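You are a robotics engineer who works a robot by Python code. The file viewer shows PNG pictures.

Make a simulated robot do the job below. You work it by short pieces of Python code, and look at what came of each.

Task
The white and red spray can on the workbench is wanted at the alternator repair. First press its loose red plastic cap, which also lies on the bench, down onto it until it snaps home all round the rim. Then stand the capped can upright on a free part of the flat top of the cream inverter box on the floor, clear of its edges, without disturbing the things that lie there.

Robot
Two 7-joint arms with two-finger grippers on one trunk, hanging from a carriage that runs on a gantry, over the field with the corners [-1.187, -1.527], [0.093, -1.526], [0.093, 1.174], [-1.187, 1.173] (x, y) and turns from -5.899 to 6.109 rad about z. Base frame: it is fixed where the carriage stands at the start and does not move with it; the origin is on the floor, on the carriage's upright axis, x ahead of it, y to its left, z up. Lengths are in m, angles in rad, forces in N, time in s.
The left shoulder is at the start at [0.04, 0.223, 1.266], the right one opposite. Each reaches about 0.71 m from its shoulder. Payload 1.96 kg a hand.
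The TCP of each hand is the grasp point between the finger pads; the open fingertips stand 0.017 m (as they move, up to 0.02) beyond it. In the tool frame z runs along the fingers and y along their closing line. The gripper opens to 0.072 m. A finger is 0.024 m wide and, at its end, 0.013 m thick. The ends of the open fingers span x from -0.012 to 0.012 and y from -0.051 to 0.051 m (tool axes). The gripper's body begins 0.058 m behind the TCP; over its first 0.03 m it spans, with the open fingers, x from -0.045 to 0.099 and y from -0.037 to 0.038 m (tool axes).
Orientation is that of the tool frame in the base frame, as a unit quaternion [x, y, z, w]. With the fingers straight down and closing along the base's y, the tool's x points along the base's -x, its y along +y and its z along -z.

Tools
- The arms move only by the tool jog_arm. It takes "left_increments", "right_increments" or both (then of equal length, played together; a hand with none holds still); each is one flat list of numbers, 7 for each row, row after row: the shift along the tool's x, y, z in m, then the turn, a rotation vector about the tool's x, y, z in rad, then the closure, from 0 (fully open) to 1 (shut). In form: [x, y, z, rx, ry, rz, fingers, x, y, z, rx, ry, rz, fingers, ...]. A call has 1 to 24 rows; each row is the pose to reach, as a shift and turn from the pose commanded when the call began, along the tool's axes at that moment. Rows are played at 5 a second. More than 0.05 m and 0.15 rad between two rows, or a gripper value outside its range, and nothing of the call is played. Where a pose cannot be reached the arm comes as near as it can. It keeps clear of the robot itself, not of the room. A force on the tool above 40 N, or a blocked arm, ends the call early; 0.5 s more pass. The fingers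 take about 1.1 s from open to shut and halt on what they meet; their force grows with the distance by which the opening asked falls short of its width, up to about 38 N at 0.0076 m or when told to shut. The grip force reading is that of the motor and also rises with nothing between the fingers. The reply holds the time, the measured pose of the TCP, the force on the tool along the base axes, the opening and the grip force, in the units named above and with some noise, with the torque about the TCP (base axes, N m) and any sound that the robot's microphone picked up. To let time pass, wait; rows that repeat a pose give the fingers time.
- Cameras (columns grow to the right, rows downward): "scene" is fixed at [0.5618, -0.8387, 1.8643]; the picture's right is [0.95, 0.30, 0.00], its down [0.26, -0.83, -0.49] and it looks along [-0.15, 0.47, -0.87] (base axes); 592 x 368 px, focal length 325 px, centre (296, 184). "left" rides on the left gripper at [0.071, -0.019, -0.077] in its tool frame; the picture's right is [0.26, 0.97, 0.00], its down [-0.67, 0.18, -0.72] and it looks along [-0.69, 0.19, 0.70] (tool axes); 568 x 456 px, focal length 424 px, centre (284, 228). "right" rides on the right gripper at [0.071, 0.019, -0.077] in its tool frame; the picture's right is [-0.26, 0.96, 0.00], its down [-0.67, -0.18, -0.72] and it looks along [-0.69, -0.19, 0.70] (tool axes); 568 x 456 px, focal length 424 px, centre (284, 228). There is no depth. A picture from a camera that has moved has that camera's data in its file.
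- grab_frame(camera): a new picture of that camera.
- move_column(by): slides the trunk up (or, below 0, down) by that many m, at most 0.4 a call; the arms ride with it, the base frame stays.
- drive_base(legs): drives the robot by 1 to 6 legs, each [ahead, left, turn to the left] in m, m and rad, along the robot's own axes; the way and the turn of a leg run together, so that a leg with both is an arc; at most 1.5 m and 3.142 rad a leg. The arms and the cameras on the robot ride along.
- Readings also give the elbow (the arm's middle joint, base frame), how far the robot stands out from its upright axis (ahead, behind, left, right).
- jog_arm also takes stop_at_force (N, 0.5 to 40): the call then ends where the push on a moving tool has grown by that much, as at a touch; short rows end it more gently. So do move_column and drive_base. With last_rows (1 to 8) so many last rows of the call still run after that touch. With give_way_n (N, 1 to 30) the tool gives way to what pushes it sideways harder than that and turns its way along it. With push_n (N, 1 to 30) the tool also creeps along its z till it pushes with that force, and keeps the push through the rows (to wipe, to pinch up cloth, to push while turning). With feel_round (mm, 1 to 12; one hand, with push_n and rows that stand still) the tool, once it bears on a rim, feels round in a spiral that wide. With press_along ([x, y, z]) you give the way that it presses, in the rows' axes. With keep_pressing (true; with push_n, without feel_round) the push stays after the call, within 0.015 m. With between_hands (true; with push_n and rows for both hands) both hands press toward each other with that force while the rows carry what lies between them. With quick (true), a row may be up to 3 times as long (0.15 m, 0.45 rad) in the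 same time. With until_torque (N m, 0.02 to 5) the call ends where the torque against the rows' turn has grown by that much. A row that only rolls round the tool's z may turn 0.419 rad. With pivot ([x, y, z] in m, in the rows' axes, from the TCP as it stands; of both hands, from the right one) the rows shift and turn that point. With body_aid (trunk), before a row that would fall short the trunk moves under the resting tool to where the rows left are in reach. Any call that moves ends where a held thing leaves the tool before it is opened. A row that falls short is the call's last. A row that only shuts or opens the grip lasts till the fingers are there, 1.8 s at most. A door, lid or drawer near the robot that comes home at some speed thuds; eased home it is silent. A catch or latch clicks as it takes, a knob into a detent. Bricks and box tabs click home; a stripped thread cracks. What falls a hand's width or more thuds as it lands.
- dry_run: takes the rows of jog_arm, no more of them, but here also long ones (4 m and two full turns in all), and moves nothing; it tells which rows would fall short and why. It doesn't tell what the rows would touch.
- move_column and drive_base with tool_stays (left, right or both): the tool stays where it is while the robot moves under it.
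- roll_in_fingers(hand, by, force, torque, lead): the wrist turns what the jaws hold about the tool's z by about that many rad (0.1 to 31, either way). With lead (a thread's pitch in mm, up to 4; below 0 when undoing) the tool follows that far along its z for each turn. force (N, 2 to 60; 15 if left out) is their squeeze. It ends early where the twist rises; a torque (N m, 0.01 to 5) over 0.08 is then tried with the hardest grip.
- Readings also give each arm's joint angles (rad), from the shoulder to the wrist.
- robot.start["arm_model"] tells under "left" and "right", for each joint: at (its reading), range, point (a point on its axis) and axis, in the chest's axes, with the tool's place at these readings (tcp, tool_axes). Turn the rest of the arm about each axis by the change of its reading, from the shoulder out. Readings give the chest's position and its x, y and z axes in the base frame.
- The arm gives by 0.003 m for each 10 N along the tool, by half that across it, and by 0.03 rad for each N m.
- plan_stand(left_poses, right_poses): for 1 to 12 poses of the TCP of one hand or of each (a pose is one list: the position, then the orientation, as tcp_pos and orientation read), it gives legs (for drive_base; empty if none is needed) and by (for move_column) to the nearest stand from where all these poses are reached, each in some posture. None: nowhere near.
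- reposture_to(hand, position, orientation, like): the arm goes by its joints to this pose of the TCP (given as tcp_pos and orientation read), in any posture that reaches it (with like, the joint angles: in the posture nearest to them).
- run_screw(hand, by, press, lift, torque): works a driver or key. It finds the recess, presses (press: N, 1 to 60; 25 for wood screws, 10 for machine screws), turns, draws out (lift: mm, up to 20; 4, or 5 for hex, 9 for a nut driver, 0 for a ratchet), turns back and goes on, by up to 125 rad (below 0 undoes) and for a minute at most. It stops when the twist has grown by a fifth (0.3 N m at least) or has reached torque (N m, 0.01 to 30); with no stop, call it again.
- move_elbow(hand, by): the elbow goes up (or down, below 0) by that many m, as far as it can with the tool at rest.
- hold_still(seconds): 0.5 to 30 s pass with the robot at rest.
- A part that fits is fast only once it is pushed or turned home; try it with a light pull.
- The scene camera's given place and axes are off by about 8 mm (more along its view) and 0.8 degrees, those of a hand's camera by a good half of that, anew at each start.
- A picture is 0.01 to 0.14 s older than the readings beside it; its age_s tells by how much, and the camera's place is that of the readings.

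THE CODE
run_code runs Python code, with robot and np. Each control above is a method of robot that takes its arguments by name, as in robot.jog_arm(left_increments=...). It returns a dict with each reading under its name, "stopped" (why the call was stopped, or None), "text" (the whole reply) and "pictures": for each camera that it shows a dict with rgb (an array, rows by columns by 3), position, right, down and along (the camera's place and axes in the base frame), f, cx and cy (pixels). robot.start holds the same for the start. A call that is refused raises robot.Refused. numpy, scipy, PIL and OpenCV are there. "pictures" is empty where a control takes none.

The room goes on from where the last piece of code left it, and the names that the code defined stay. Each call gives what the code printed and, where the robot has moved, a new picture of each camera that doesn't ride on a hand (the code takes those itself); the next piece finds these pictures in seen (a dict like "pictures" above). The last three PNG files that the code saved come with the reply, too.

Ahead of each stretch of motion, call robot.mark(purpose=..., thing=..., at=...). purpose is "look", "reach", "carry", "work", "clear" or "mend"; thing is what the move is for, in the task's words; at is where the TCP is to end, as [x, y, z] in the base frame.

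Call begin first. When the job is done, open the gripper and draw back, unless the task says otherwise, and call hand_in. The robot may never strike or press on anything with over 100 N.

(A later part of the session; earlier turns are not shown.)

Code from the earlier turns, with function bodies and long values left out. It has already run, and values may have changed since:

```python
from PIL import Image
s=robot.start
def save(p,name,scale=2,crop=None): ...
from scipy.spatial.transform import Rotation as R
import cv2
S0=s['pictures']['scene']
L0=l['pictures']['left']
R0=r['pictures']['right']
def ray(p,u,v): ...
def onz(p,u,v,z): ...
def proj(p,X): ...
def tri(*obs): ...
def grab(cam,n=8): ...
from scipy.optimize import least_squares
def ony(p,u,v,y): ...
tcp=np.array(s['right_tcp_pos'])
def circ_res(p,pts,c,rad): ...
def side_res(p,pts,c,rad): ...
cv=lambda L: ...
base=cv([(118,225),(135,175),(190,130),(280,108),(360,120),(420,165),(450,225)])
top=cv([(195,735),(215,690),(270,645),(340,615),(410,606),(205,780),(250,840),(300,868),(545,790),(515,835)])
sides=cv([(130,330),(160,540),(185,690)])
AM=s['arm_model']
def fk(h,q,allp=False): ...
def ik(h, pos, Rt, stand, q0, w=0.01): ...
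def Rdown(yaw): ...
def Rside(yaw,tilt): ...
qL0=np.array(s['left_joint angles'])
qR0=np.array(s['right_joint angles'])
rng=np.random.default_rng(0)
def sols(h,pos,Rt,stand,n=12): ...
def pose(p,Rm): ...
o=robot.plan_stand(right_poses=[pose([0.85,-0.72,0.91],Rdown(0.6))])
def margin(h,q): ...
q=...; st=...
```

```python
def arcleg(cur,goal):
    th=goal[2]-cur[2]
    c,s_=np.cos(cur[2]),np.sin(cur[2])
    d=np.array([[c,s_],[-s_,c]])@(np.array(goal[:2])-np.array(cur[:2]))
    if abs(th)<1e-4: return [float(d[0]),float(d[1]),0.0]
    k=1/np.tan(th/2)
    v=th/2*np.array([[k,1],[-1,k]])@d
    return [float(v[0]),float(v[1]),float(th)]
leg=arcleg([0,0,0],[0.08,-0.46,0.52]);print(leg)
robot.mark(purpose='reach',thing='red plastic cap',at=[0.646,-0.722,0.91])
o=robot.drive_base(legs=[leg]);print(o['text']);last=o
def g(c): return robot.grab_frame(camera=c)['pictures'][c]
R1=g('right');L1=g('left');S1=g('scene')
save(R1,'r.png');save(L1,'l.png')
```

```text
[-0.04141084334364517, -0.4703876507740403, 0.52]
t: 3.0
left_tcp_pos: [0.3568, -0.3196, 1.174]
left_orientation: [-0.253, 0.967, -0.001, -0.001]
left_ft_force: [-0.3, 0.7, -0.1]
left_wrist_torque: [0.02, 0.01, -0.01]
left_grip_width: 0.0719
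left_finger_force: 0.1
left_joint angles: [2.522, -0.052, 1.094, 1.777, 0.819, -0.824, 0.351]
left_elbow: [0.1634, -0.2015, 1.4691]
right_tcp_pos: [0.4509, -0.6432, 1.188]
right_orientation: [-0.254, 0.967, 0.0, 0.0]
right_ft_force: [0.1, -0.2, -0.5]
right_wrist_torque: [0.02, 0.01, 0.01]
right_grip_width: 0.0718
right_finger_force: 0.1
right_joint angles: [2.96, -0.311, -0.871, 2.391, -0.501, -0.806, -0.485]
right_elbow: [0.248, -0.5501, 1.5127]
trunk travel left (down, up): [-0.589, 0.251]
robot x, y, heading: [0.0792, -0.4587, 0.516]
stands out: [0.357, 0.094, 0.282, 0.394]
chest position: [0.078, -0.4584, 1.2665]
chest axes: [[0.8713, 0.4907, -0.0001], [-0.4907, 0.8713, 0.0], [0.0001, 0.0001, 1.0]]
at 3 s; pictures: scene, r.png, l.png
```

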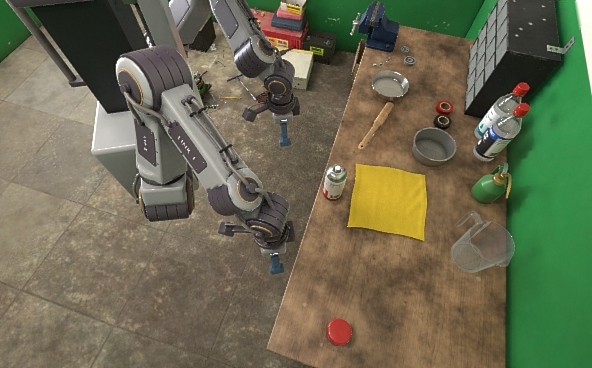

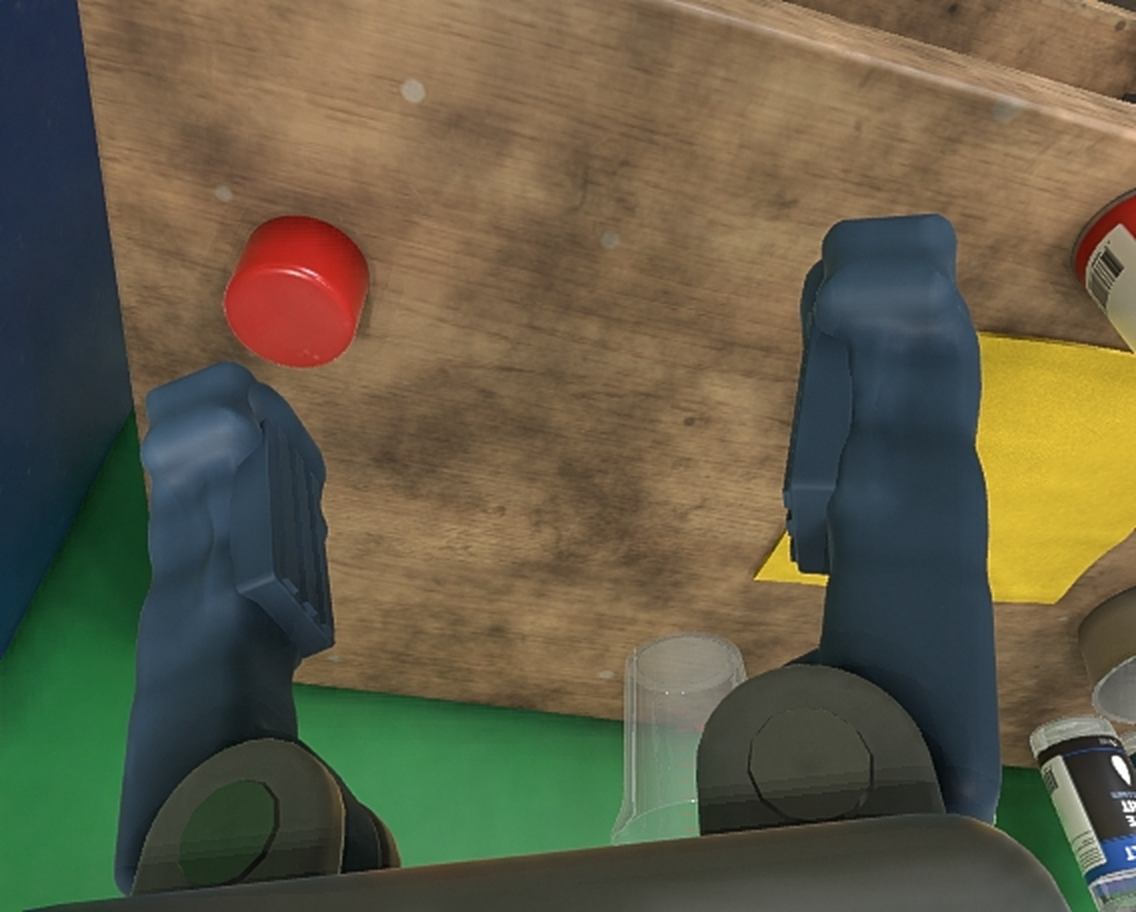

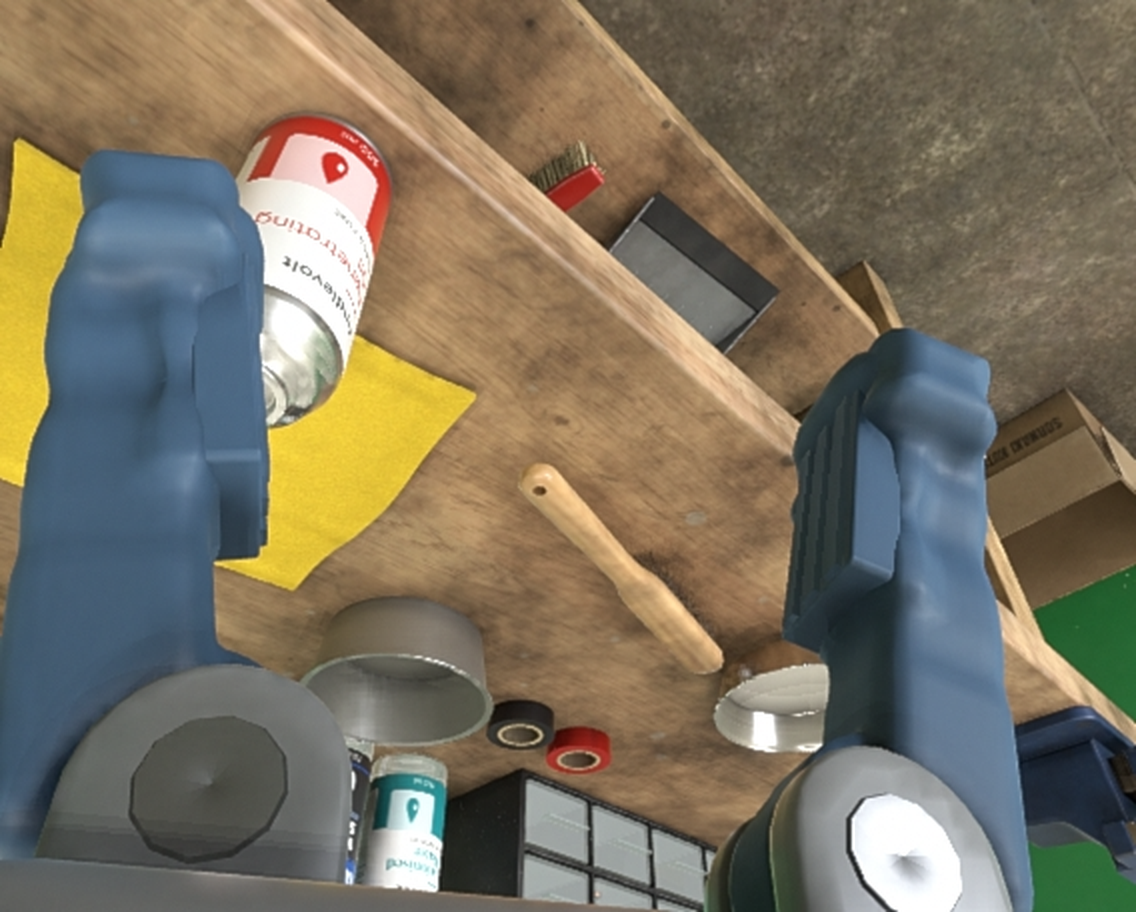

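```python
from scipy.spatial import ConvexHull
from scipy import ndimage as ndi
def redscore(p):
    im=np.asarray(p['rgb'],float);return (im[...,0]-im[...,1])/(im[...,0]+im[...,1]+10)
def red_contour(p,seed,thr=0.33,up=4):
    sc=cv2.resize(redscore(p),None,fx=up,fy=up,interpolation=cv2.INTER_LINEAR)
    m=ndi.binary_fill_holes(sc>thr);lab,n=ndi.label(m)
    k=lab[int(seed[1]*up),int(seed[0]*up)]
    c=max(cv2.findContours((lab==k).astype(np.uint8),cv2.RETR_EXTERNAL,cv2.CHAIN_APPROX_NONE)[0],key=len)[:,0,:]
    return (c+0.5)/up
ang=np.linspace(0,2*np.pi,90,endpoint=False)
def rings(c,prof):
    return np.concatenate([np.c_[c[0]+r_*np.cos(ang),c[1]+r_*np.sin(ang),np.full(len(ang),z)] for r_,z in prof])
def hull_d(p,P,pts):
    uv=proj(p,P);h=ConvexHull(uv);return (pts@h.equations[:,:2].T+h.equations[:,2]).max(1)
def draw(p,Ps,name,scale=2,crop=None,pts=None):
    im=Image.fromarray(np.asarray(p['rgb']).astype(np.uint8));x0=y0=0
    if crop: im=im.crop(crop);x0,y0=crop[:2]
    im=np.array(im.resize((int(im.width*scale),int(im.height*scale)),Image.LANCZOS))
    for P in Ps:
        for u,v in proj(p,P): cv2.circle(im,(int((u-x0)*scale),int((v-y0)*scale)),1,(0,255,255),-1)
    if pts is not None:
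        for u,v in pts: cv2.circle(im,(int((u-x0)*scale),int((v-y0)*scale)),1,(0,255,0),-1)
    Image.fromarray(im).save(name)
def capprof(zb,rb,rt,h,f=0.004): return [(rb,zb),(rt,zb+h-f),(rt-f*0.3,zb+h-f*0.3),(rt-f,zb+h)]
c1=red_contour(R1,(150,140))[::4]
for zb in(0.88,0.89,0.90):
    o=least_squares(lambda x:hull_d(R1,rings(x,capprof(zb,x[2],x[3],x[4])),c1),[0.645,-0.72,0.032,0.032,0.045],loss='soft_l1')
    print(zb,o.x,np.std(o.fun))
    if zb==0.89: xc=o.x
draw(R1,[rings(xc,capprof(0.89,*xc[2:]))],'a.png',8,(100,95,200,195),c1)
print(tri((R0,593/2,517/2),(R1,754/2,579/2)),tri((R0,593/2,517/2),(R1,754/2,579/2),(L1,16/2,139/2)))
print('brush hole',tri((R0,1080/2,453/2),(L1,540/2,490/2)))
```

```text
0.88 [ 0.6558 -0.7325  0.0311  0.031   0.0465] 0.19777501096073066
0.89 [ 0.6485 -0.7307  0.0303  0.0302  0.0453] 0.19832722336976644
0.9 [ 0.6413 -0.7288  0.0295  0.0294  0.0442] 0.1989824507976266
(array([ 0.7094, -0.4421,  0.8949]), [0.0795, 0.0795]) (array([ 0.6554, -0.4408,  0.9047]), [0.0527, 0.1087, 0.0565])
brush hole (array([ 0.5725, -0.1305,  0.9256]), [0.0013, 0.0013])
at 3 s; pictures: a.png
```

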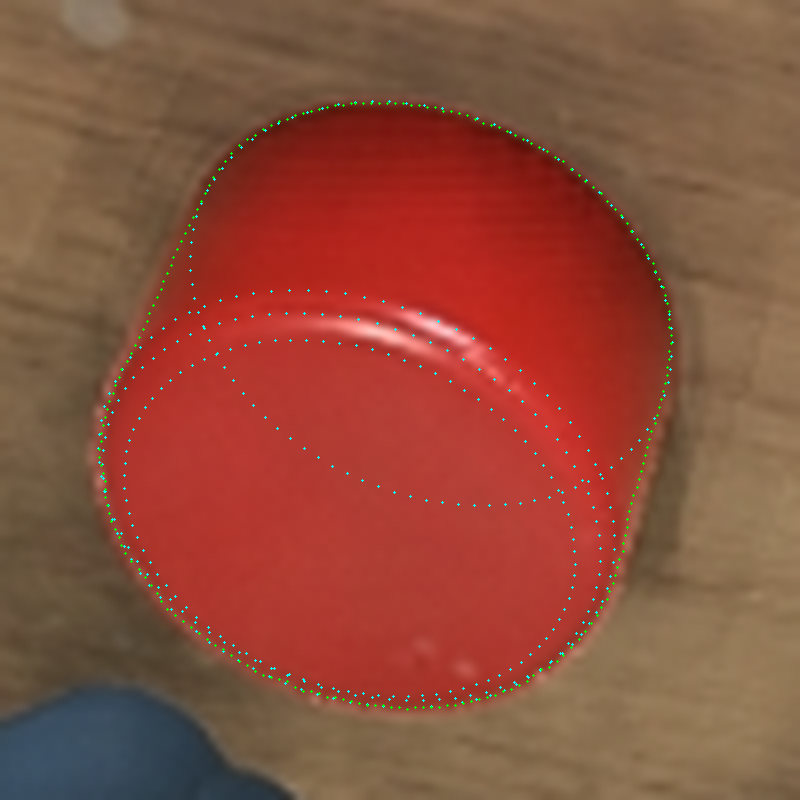

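```python
from scipy.spatial.transform import Slerp
from scipy.interpolate import CubicSpline
def cur(h,o=None):
    o=o or last
    return np.array(o[h+'_tcp_pos']),R.from_quat(o[h+'_orientation']).as_matrix()
def ease(n,a=0.25):
    t=np.linspace(0,1,2001);v=np.minimum(1,np.minimum(t,1-t)/a+0.1);c=np.cumsum(v);c=(c-c[0])/(c[-1]-c[0])
    return np.interp(np.arange(1,n+1)/n,t,c)
def path(p0,R0_,p1,R1_,n,ctrl=(),rot_end=1.0):
    ss=ease(n);P=[np.array(p0,float)]+[np.array(c,float) for c in ctrl]+[np.array(p1,float)]
    def bez(t):
        Q=P
        while len(Q)>1: Q=[a*(1-t)+b*t for a,b in zip(Q[:-1],Q[1:])]
        return Q[0]
    tt=np.linspace(0,1,200);pp=np.array([bez(t) for t in tt]);ll=np.r_[0,np.cumsum(np.linalg.norm(np.diff(pp,axis=0),axis=1))]+tt*1e-9
    rv=R.from_matrix(R0_.T@R1_).as_rotvec()
    return [(bez(np.interp(t*ll[-1],ll,tt)),R0_@R.from_rotvec(rv*min(1,t/rot_end)).as_matrix()) for t in ss]
def rows(p0,R0_,poses,grip):
    out=[];gr=np.broadcast_to(grip,(len(poses),))
    for (p,Rm),g_ in zip(poses,gr):
        out+=list(R0_.T@(p-p0))+list(R.from_matrix(R0_.T@Rm).as_rotvec())+[g_]
    return [float(x) for x in out]
def steps(rw):
    a=np.vstack([np.zeros(7),np.array(rw).reshape(-1,7)])
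    return np.linalg.norm(np.diff(a[:,:3],axis=0),axis=1).max().round(4),max((R.from_rotvec(a[i,3:6]).inv()*R.from_rotvec(a[i+1,3:6])).magnitude() for i in range(len(a)-1)).round(3),np.linalg.norm(np.diff(a[:,3:6],axis=0),axis=1).max().round(3)
dirv=lambda a:np.array([np.cos(a),np.sin(a),0])
YR=0.75;YL=-0.6;TILT=0.15
capxy=np.array([0.648,-0.728,0]);canxy=np.array([0.520,-0.317,0])
pR,RR=cur('right');pL,RL=cur('left')
gR=capxy-0.02*dirv(YR)+[0,0,0.99]
gL=canxy-0.145*dirv(YL)+[0,0,1.11]
n=21
rr=rows(pR,RR,path(pR,RR,gR,Rdown(YR),n,ctrl=[gR+[-0.03,0,0.1]]),0)
lr=rows(pL,RL,path(pL,RL,gL,Rside(YL,TILT),n),0)
print(steps(rr),steps(lr))
print(robot.dry_run(left_increments=lr,right_increments=rr)['text'])
st=[0.079,-0.4585,0.514,1.266]
q=qL0
for p,Rm in path(pL,RL,gL,Rside(YL,TILT),n)[::2]:
    q,e,er=ik('left',p,Rm,st,q);print(q.round(2),round(e,4),round(er,3))
```

```text
Traceback (most recent call last):
  File "code10", line 36, in <module>
    print(steps(rr),steps(lr))
          ~~~~~^^^^
  File "code10", line 26, in steps
    return np.linalg.norm(np.diff(a[:,:3],axis=0),axis=1).max().round(4),max((R.from_rotvec(a[i,3:6]).inv()*R.from_rotvec(a[i+1,3:6])).magnitude() for i in range(len(a)-1)).round(3),np.linalg.norm(np.diff(a[:,3:6],axis=0),axis=1).max().round(3)
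                                                                         ^^^^^^^^^^^^^^^^^^^^^^^^^^^^^^^^^^^^^^^^^^^^^^^^^^^^^^^^^^^^^^^^^^^^^^^^^^^^^^^^^^^^^^^^^^^^^^^^^^^^^^^^^
AttributeError: 'float' object has no attribute 'round'
at 3 s; pictures: none, as the robot has not moved
```

```python
def steps(rw):
    a=np.vstack([np.zeros(7),np.array(rw).reshape(-1,7)])
    return np.round([np.linalg.norm(np.diff(a[:,:3],axis=0),axis=1).max(),max((R.from_rotvec(a[i,3:6]).inv()*R.from_rotvec(a[i+1,3:6])).magnitude() for i in range(len(a)-1)),np.linalg.norm(np.diff(a[:,3:6],axis=0),axis=1).max()],4)
print(steps(rr),steps(lr))
print(robot.dry_run(left_increments=lr,right_increments=rr)['text'])
st=[0.079,-0.4585,0.514,1.266]
q=qL0
for p,Rm in path(pL,RL,gL,Rside(YL,TILT),n)[::2]:
    q,e,er=ik('left',p,Rm,st,q);print(q.round(2),round(e,4),round(er,3))
```

```text
[0.0176 0.0141 0.0141] [0.0068 0.1383 0.1383]
every row is in reach
[ 2.51 -0.04  1.1   1.78  0.81 -0.82  0.37] 0.0 0.0
[ 2.44  0.05  1.1   1.8   0.79 -0.79  0.44] 0.0 0.0
[ 2.34  0.2   1.12  1.83  0.74 -0.73  0.56] 0.0 0.0
[ 2.22  0.37  1.14  1.88  0.66 -0.64  0.69] 0.0 0.0
[ 2.1   0.53  1.16  1.93  0.56 -0.55  0.82] 0.0 0.0
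[ 1.97  0.68  1.17  1.99  0.44 -0.44  0.93] 0.0 0.0
[ 1.84  0.8   1.18  2.04  0.3  -0.33  1.03] 0.0 0.0
[ 1.7   0.9   1.19  2.08  0.14 -0.21  1.11] 0.0 0.0
[ 1.55  0.95  1.19  2.12 -0.05 -0.08  1.18] 0.0 0.0
[ 1.45  0.97  1.2   2.13 -0.19  0.01  1.21] 0.0 0.0
[ 1.4   0.97  1.2   2.14 -0.25  0.05  1.23] 0.0 0.0
at 3 s; pictures: scene
```

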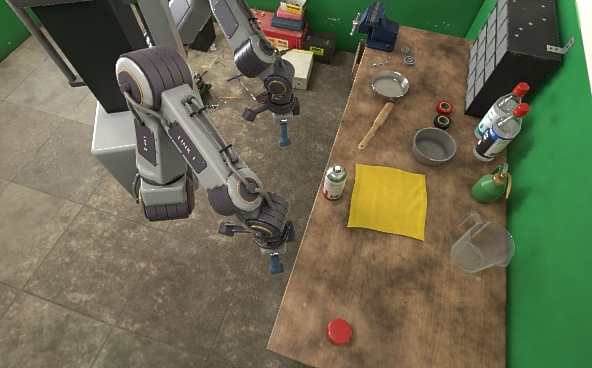

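```python
robot.mark(purpose='reach',thing='red plastic cap',at=[0.648,-0.728,0.915])
o=robot.jog_arm(left_increments=lr,right_increments=rr);print(o['text']);last=o
R2=g('right');L2=g('left');S2=g('scene')
save(R2,'r.png');save(L2,'l.png');save(S2,'s.png',4,(200,80,420,368))
```

```text
t: 7.5
left_tcp_pos: [0.3996, -0.2354, 1.1108]
left_orientation: [0.724, -0.225, 0.623, 0.19]
left_ft_force: [-0.1, 0.0, 0.2]
left_wrist_torque: [-0.02, 0.01, -0.02]
left_grip_width: 0.0719
left_finger_force: 0.0
left_joint angles: [1.412, 0.974, 1.192, 2.14, -0.255, 0.056, 1.223]
left_elbow: [0.0501, 0.0113, 1.2306]
right_tcp_pos: [0.631, -0.7417, 0.9917]
right_orientation: [-0.364, 0.932, 0.001, 0.0]
right_ft_force: [-0.1, 0.5, -0.5]
right_wrist_torque: [-0.01, 0.04, 0.04]
right_grip_width: 0.0718
right_finger_force: 0.1
right_joint angles: [2.101, 0.499, -0.684, 1.429, -0.447, -0.592, -0.726]
right_elbow: [0.4673, -0.6575, 1.363]
left joints allow a turn about the tool's z of: [4.363, -1.745]
right joints allow a turn about the tool's z of: [4.712, -2.793]
trunk travel left (down, up): [-0.589, 0.251]
robot x, y, heading: [0.0793, -0.4592, 0.516]
stands out: [0.444, 0.094, 0.49, 0.571]
chest position: [0.0782, -0.4588, 1.2665]
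chest axes: [[0.8712, 0.4909, -0.0001], [-0.4909, 0.8712, 0.0], [0.0, 0.0, 1.0]]
at 8 s; pictures: scene, r.png, l.png, s.png
```

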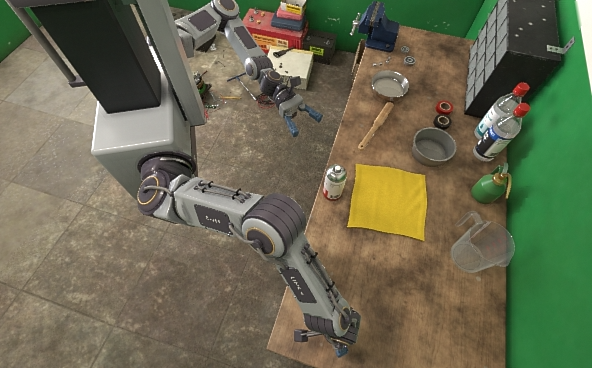

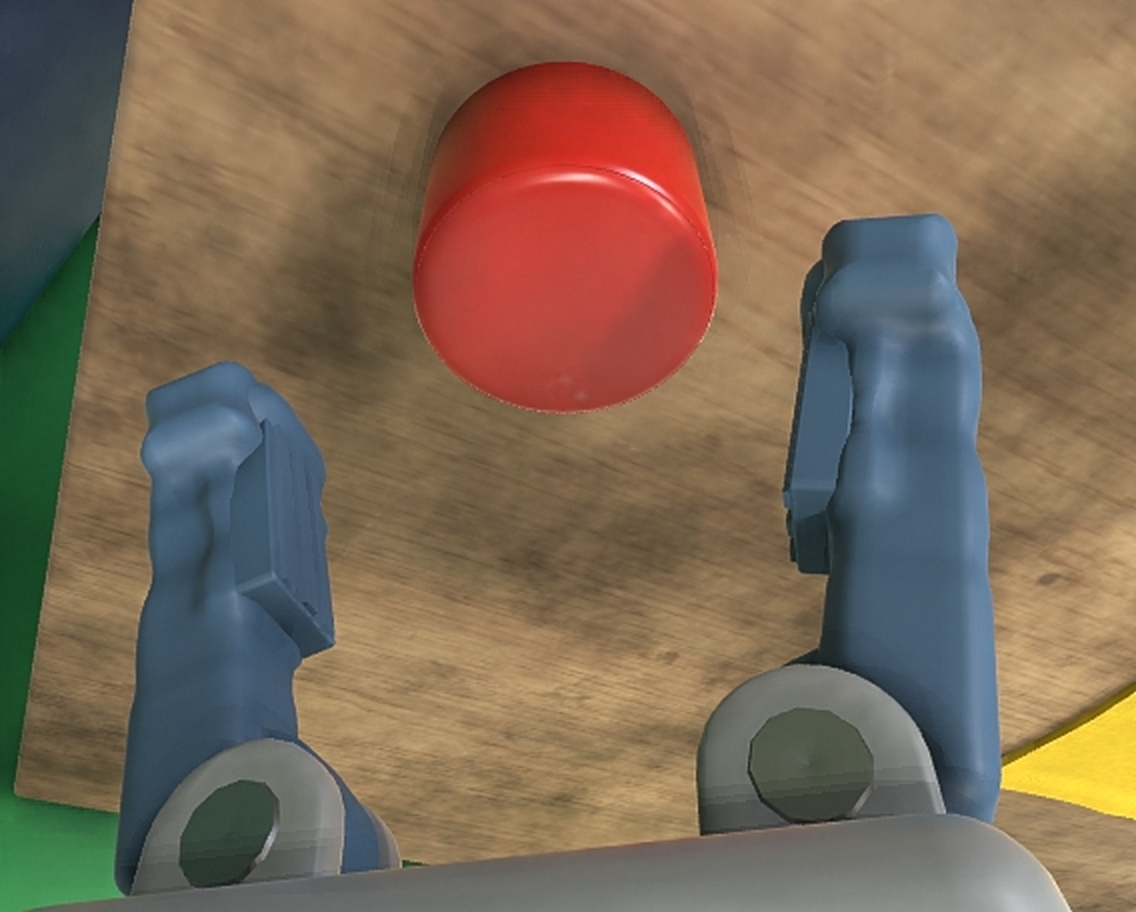

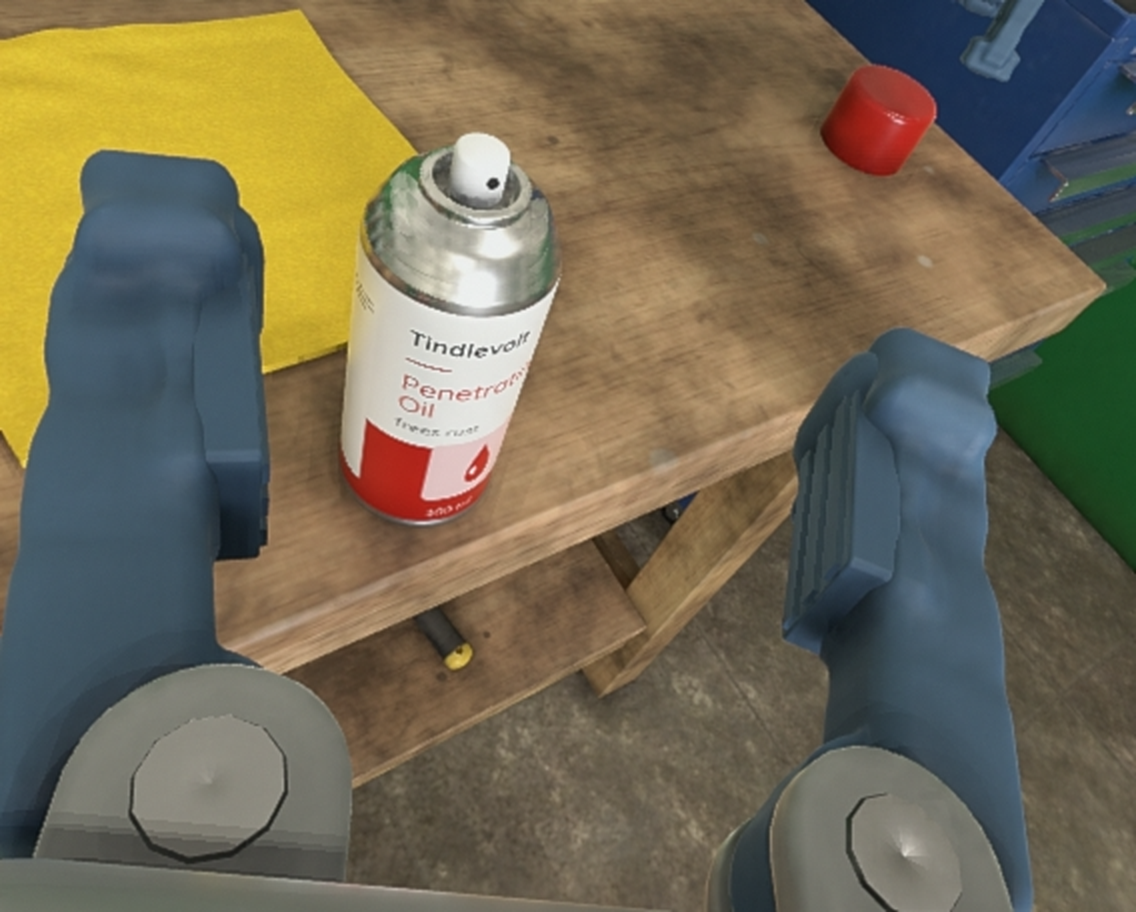

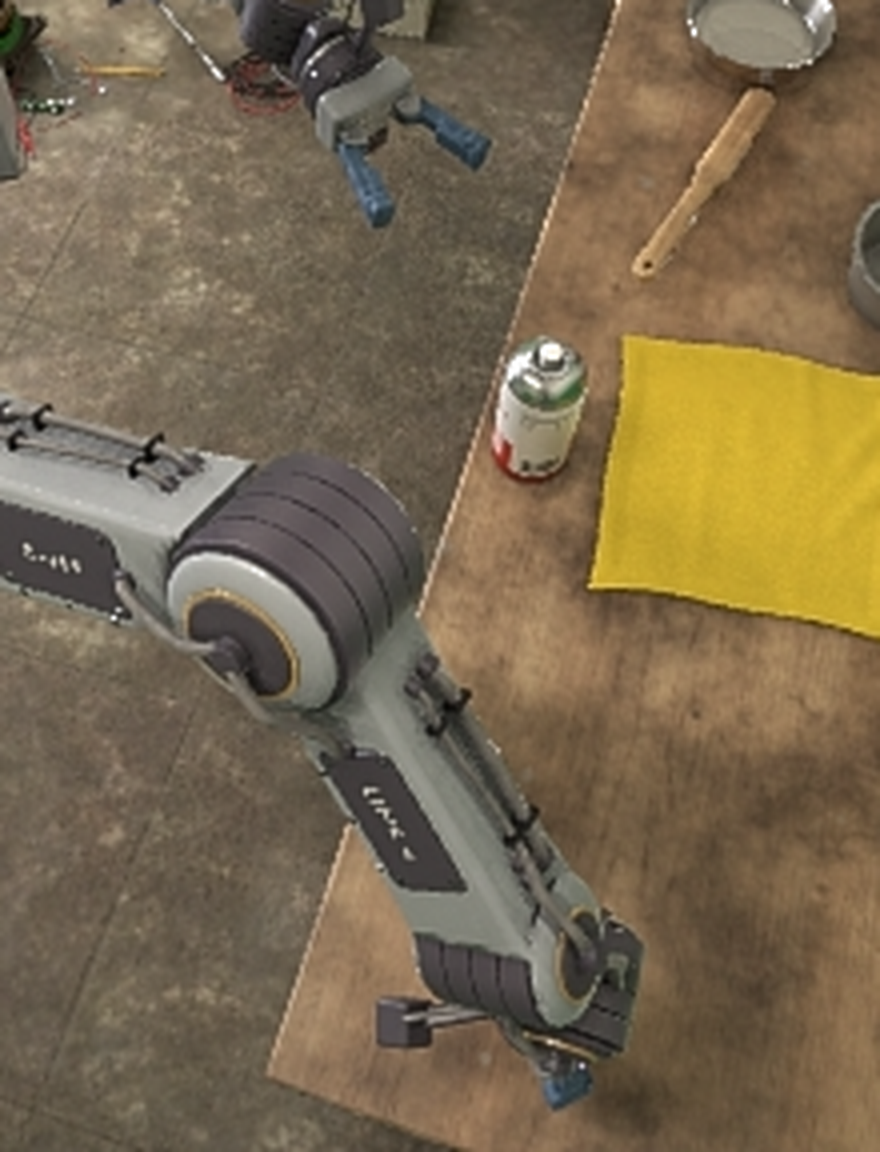

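```python
def gridsave(p,name,scale,crop,step=10):
    im=Image.fromarray(np.asarray(p['rgb']).astype(np.uint8)).crop(crop)
    im=np.array(im.resize((im.width*scale,im.height*scale),Image.BICUBIC))
    for x in range((crop[0]//step+1)*step,crop[2],step):
        cv2.line(im,((x-crop[0])*scale,0),((x-crop[0])*scale,10),(255,255,0),1);cv2.putText(im,str(x),((x-crop[0])*scale-12,22),0,0.4,(255,255,0),1)
    for y in range((crop[1]//step+1)*step,crop[3],step):
        cv2.line(im,(0,(y-crop[1])*scale),(10,(y-crop[1])*scale),(255,255,0),1);cv2.putText(im,str(y),(12,(y-crop[1])*scale+4),0,0.4,(255,255,0),1)
    return im
def bright(p,k=1.7):
    q=dict(p);q['rgb']=np.clip(np.asarray(p['rgb'],float)*k,0,255).astype(np.uint8);return q
Image.fromarray(np.hstack([gridsave(bright(R2),'',5,(60,170,190,450)),gridsave(bright(R2),'',5,(360,140,490,420))])).save('a.png')
Image.fromarray(np.hstack([gridsave(bright(L2),'',5,(30,160,160,440)),gridsave(bright(L2),'',5,(380,176,510,456))])).save('b.png')
save(L2,'c.png',6,(160,55,295,270))
```

```text
at 8 s; pictures: a.png, b.png, c.png
```

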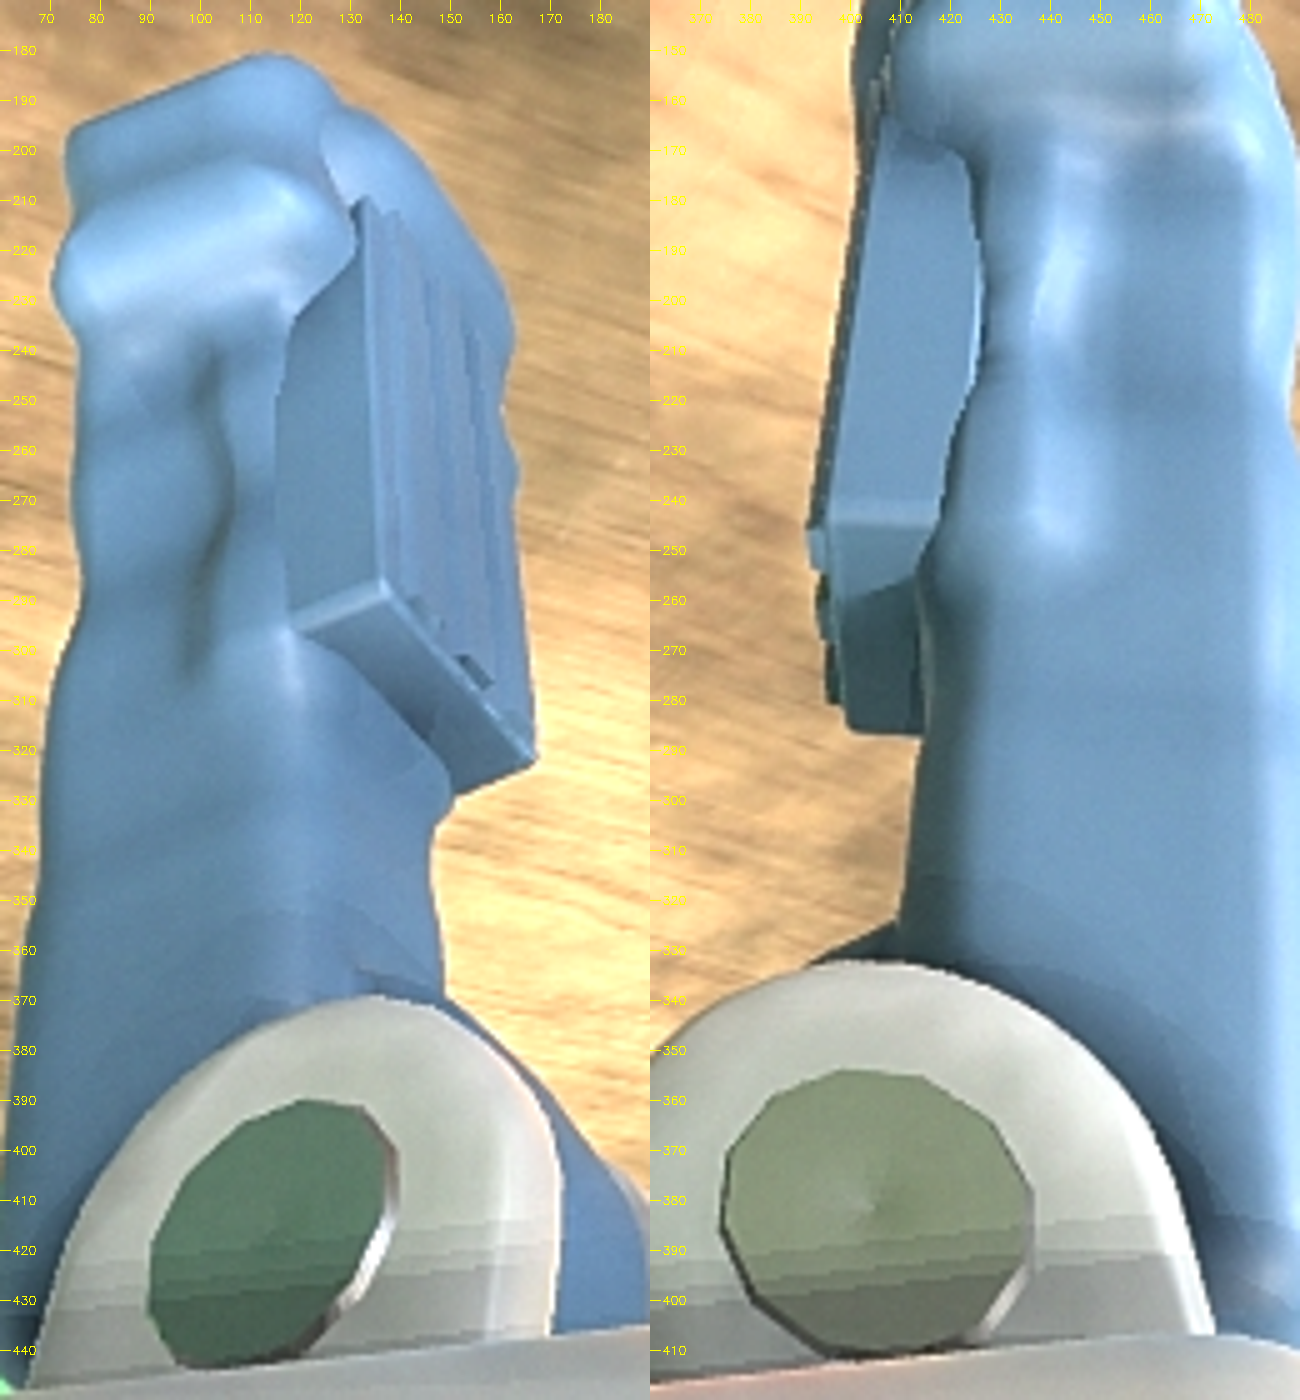

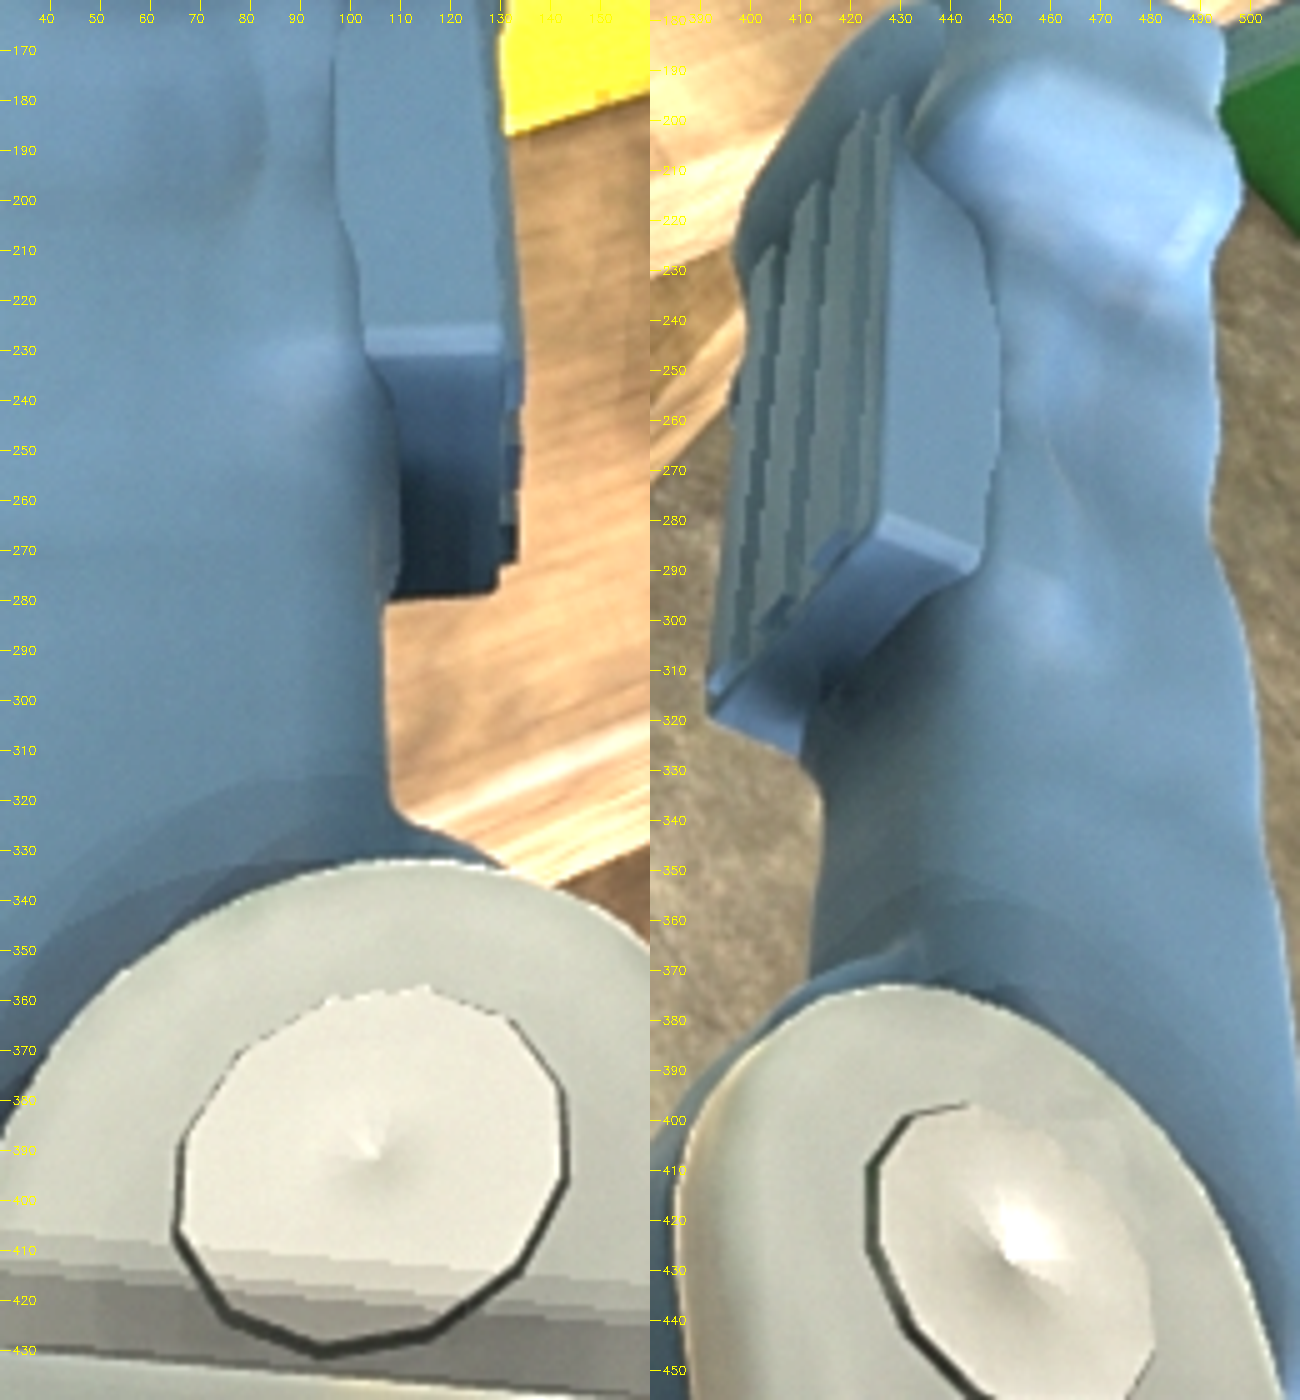

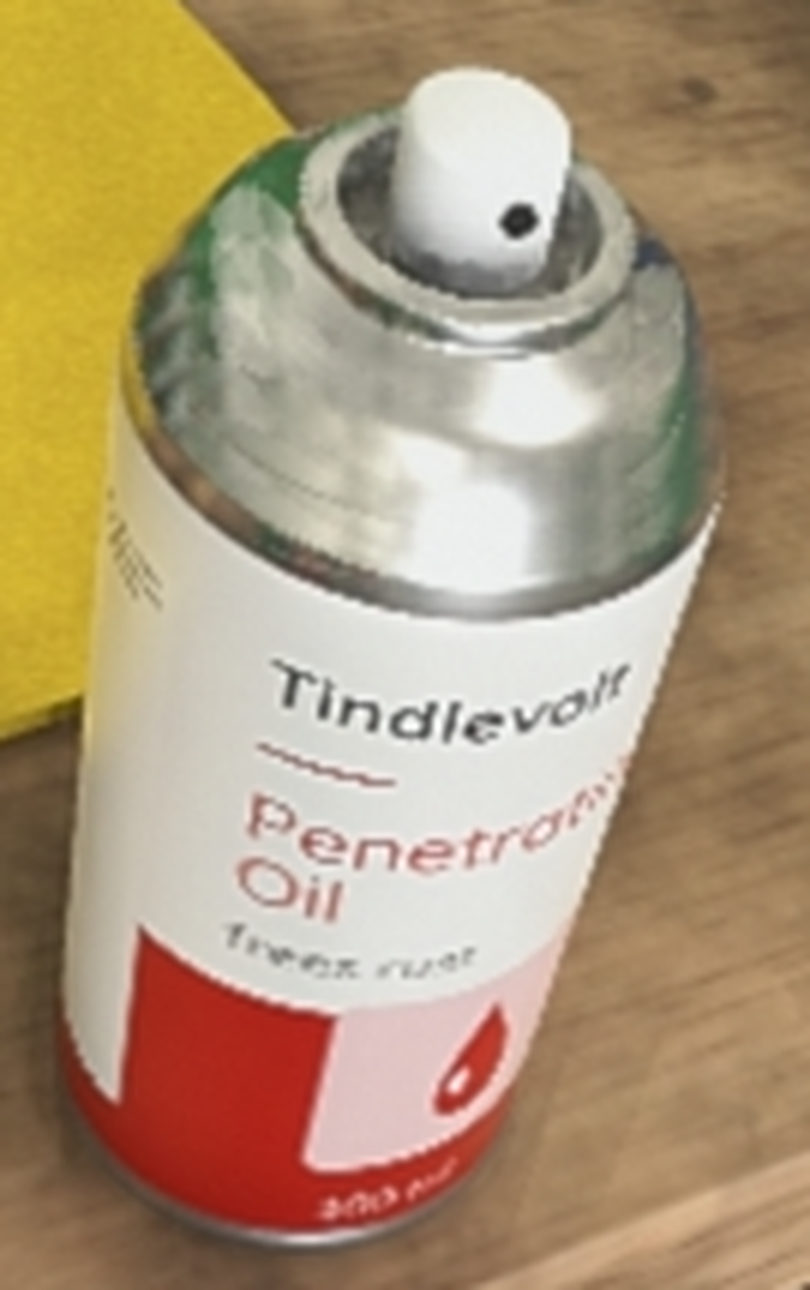

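```python
PICS=dict(R0=(R0,'right'),R1=(R1,'right'),R2=(R2,'right'),L0=(L0,'left'),L1=(L1,'left'),L2=(L2,'left'),S0=(S0,'scene'))
def axes(p):
    M=np.array([p['right'],p['down'],p['along']]).T;u,_,vt=np.linalg.svd(M);return u@vt
def adj(p,dc,dn=None):
    M=axes(p);q=dict(p);pos=np.array(p['position'])+M@dc[:3];M2=M@R.from_rotvec(dc[3:]).as_matrix()
    if dn is not None: pos=pos+dn[:3];M2=R.from_rotvec(dn[3:]).as_matrix()@M2
    q['position']=pos;q['right'],q['down'],q['along']=M2.T;return q
# nominal cameras in the tool frame
def toolcam(h):
    sg=1 if h=='left' else -1
    ps=[(L0,s),(L2,last)] if h=='left' else [(R0,s),(R2,last)]
    Ms=[];Ps=[]
    for p,o in ps:
        t,Rm=cur(h,o);Ms.append(Rm.T@axes(p));Ps.append(Rm.T@(np.array(p['position'])-t))
    print(h,np.array(Ps))
    M=R.from_matrix(Ms).mean().as_matrix();print(M.T)
    return dict(position=np.array([0.071,-0.019*sg,-0.077]),right=M[:,0],down=M[:,1],along=M[:,2],f=423.8,cx=284.,cy=228.)
TC={h:toolcam(h) for h in('left','right')}
def ortho(p,z,x0=0.44,x1=1.0,y0=-0.85,y1=0.45,res=0.001):
    X,Y=np.meshgrid(np.arange(x0,x1,res),np.arange(y0,y1,res))
    P=np.stack([X,Y,np.full_like(X,z)],-1);uv=proj(p,P.reshape(-1,3)).reshape(X.shape+(2,)).astype(np.float32)-0.5
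    dep=(P-np.array(p['position']))@np.array(p['along'])
    uv[dep<0.02]=-100
    im=np.asarray(p['rgb']).astype(np.uint8)
    o=cv2.remap(im,uv[...,0],uv[...,1],cv2.INTER_LINEAR,borderValue=0)
    f=o.astype(float);wood=(f[...,0]>f[...,2]*1.12)&(f[...,0]>f[...,1]*1.03)&(f[...,0]<f[...,1]*1.65)&(f[...,2]>f[...,1]*0.45)&(X>0.48)
    return o,wood
def match(pa,pb,z=0.89,hw=22,sr=18,blur=1.2,stepn=30,thr=0.75):
    (a,ma),(b,mb)=ortho(pa,z),ortho(pb,z)
    def prep(im):
        g_=np.log(im.astype(np.float32).mean(2)+10);return cv2.GaussianBlur(g_,(0,0),blur)-cv2.GaussianBlur(g_,(0,0),10)
    ga,gb=prep(a),prep(b);out=[];w=hw+8
    for i in range(hw+sr,a.shape[0]-hw-sr,stepn):
        for j in range(hw+sr,a.shape[1]-hw-sr,stepn):
            if ma[i-w:i+w,j-w:j+w].mean()<0.97 or mb[i-w:i+w,j-w:j+w].mean()<0.97: continue
            c=cv2.matchTemplate(gb[i-hw-sr:i+hw+sr+1,j-hw-sr:j+hw+sr+1],ga[i-hw:i+hw+1,j-hw:j+hw+1],cv2.TM_CCOEFF_NORMED)
            k=np.unravel_index(c.argmax(),c.shape)
            if c[k]<thr or min(k)<1 or max(k)>2*sr-1: continue
            sub=lambda m,z0,p_:0.5*(m-p_)/(m-2*z0+p_)
            dy=k[0]-sr+sub(c[k[0]-1,k[1]],c[k],c[k[0]+1,k[1]]);dx=k[1]-sr+sub(c[k[0],k[1]-1],c[k],c[k[0],k[1]+1])
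            A=np.array([0.44+j*0.001,-0.85+i*0.001,z]);B=A+[dx*0.001,dy*0.001,0]
            out.append(np.r_[proj(pa,A),proj(pb,B),dx,dy])
    return np.array(out)
import itertools
MT={}
for a,b in itertools.combinations(PICS,2):
    m=match(PICS[a][0],PICS[b][0],blur=2.2 if 'S0' in(a,b) else 1.5)
    if len(m)>=3: MT[a,b]=m;print(a,b,len(m),np.median(m[:,4:],0),m[:,4:].std(0))
```

```text
left [[ 0.0697 -0.0207 -0.0773]
 [ 0.0716 -0.0187 -0.0763]]
[[ 0.2615  0.9652  0.0006]
 [-0.6755  0.1835 -0.7142]
 [-0.6895  0.1864  0.6999]]
right [[ 0.071   0.0199 -0.0746]
 [ 0.0711  0.0189 -0.076 ]]
[[-0.2628  0.9648 -0.0002]
 [-0.674  -0.1837 -0.7155]
 [-0.6904 -0.188   0.6986]]
R0 R1 87 [11.8605 -7.3325] [0.494  0.6454]
R0 R2 26 [  9.3162 -10.2444] [1.0707 1.7442]
R0 L1 9 [4.6246 2.2481] [6.2017 2.9679]
R0 L2 24 [14.1685  9.4235] [2.0151 1.0844]
R0 S0 111 [11.3704  3.988 ] [3.1828 2.0869]
R1 R2 23 [-2.1948 -4.1933] [1.6833 1.1551]
R1 L2 53 [ 5.0698 14.6638] [3.2515 1.6454]
R1 S0 109 [-0.6798 10.6675] [3.0841 2.2621]
R2 L2 6 [ 9.1771 14.6731] [1.793  1.4806]
R2 S0 29 [ 2.7556 12.5018] [2.9276 2.3055]
L0 L1 64 [  3.9901 -12.086 ] [3.6752 9.427 ]
L0 S0 34 [12.1218  6.8595] [7.8372 2.9879]
L1 S0 24 [ 9.0813 15.3076] [10.1424  2.227 ]
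L2 S0 96 [-8.4838 -4.781 ] [1.7765 0.5991]
at 8 s; pictures: none, as the robot has not moved
```

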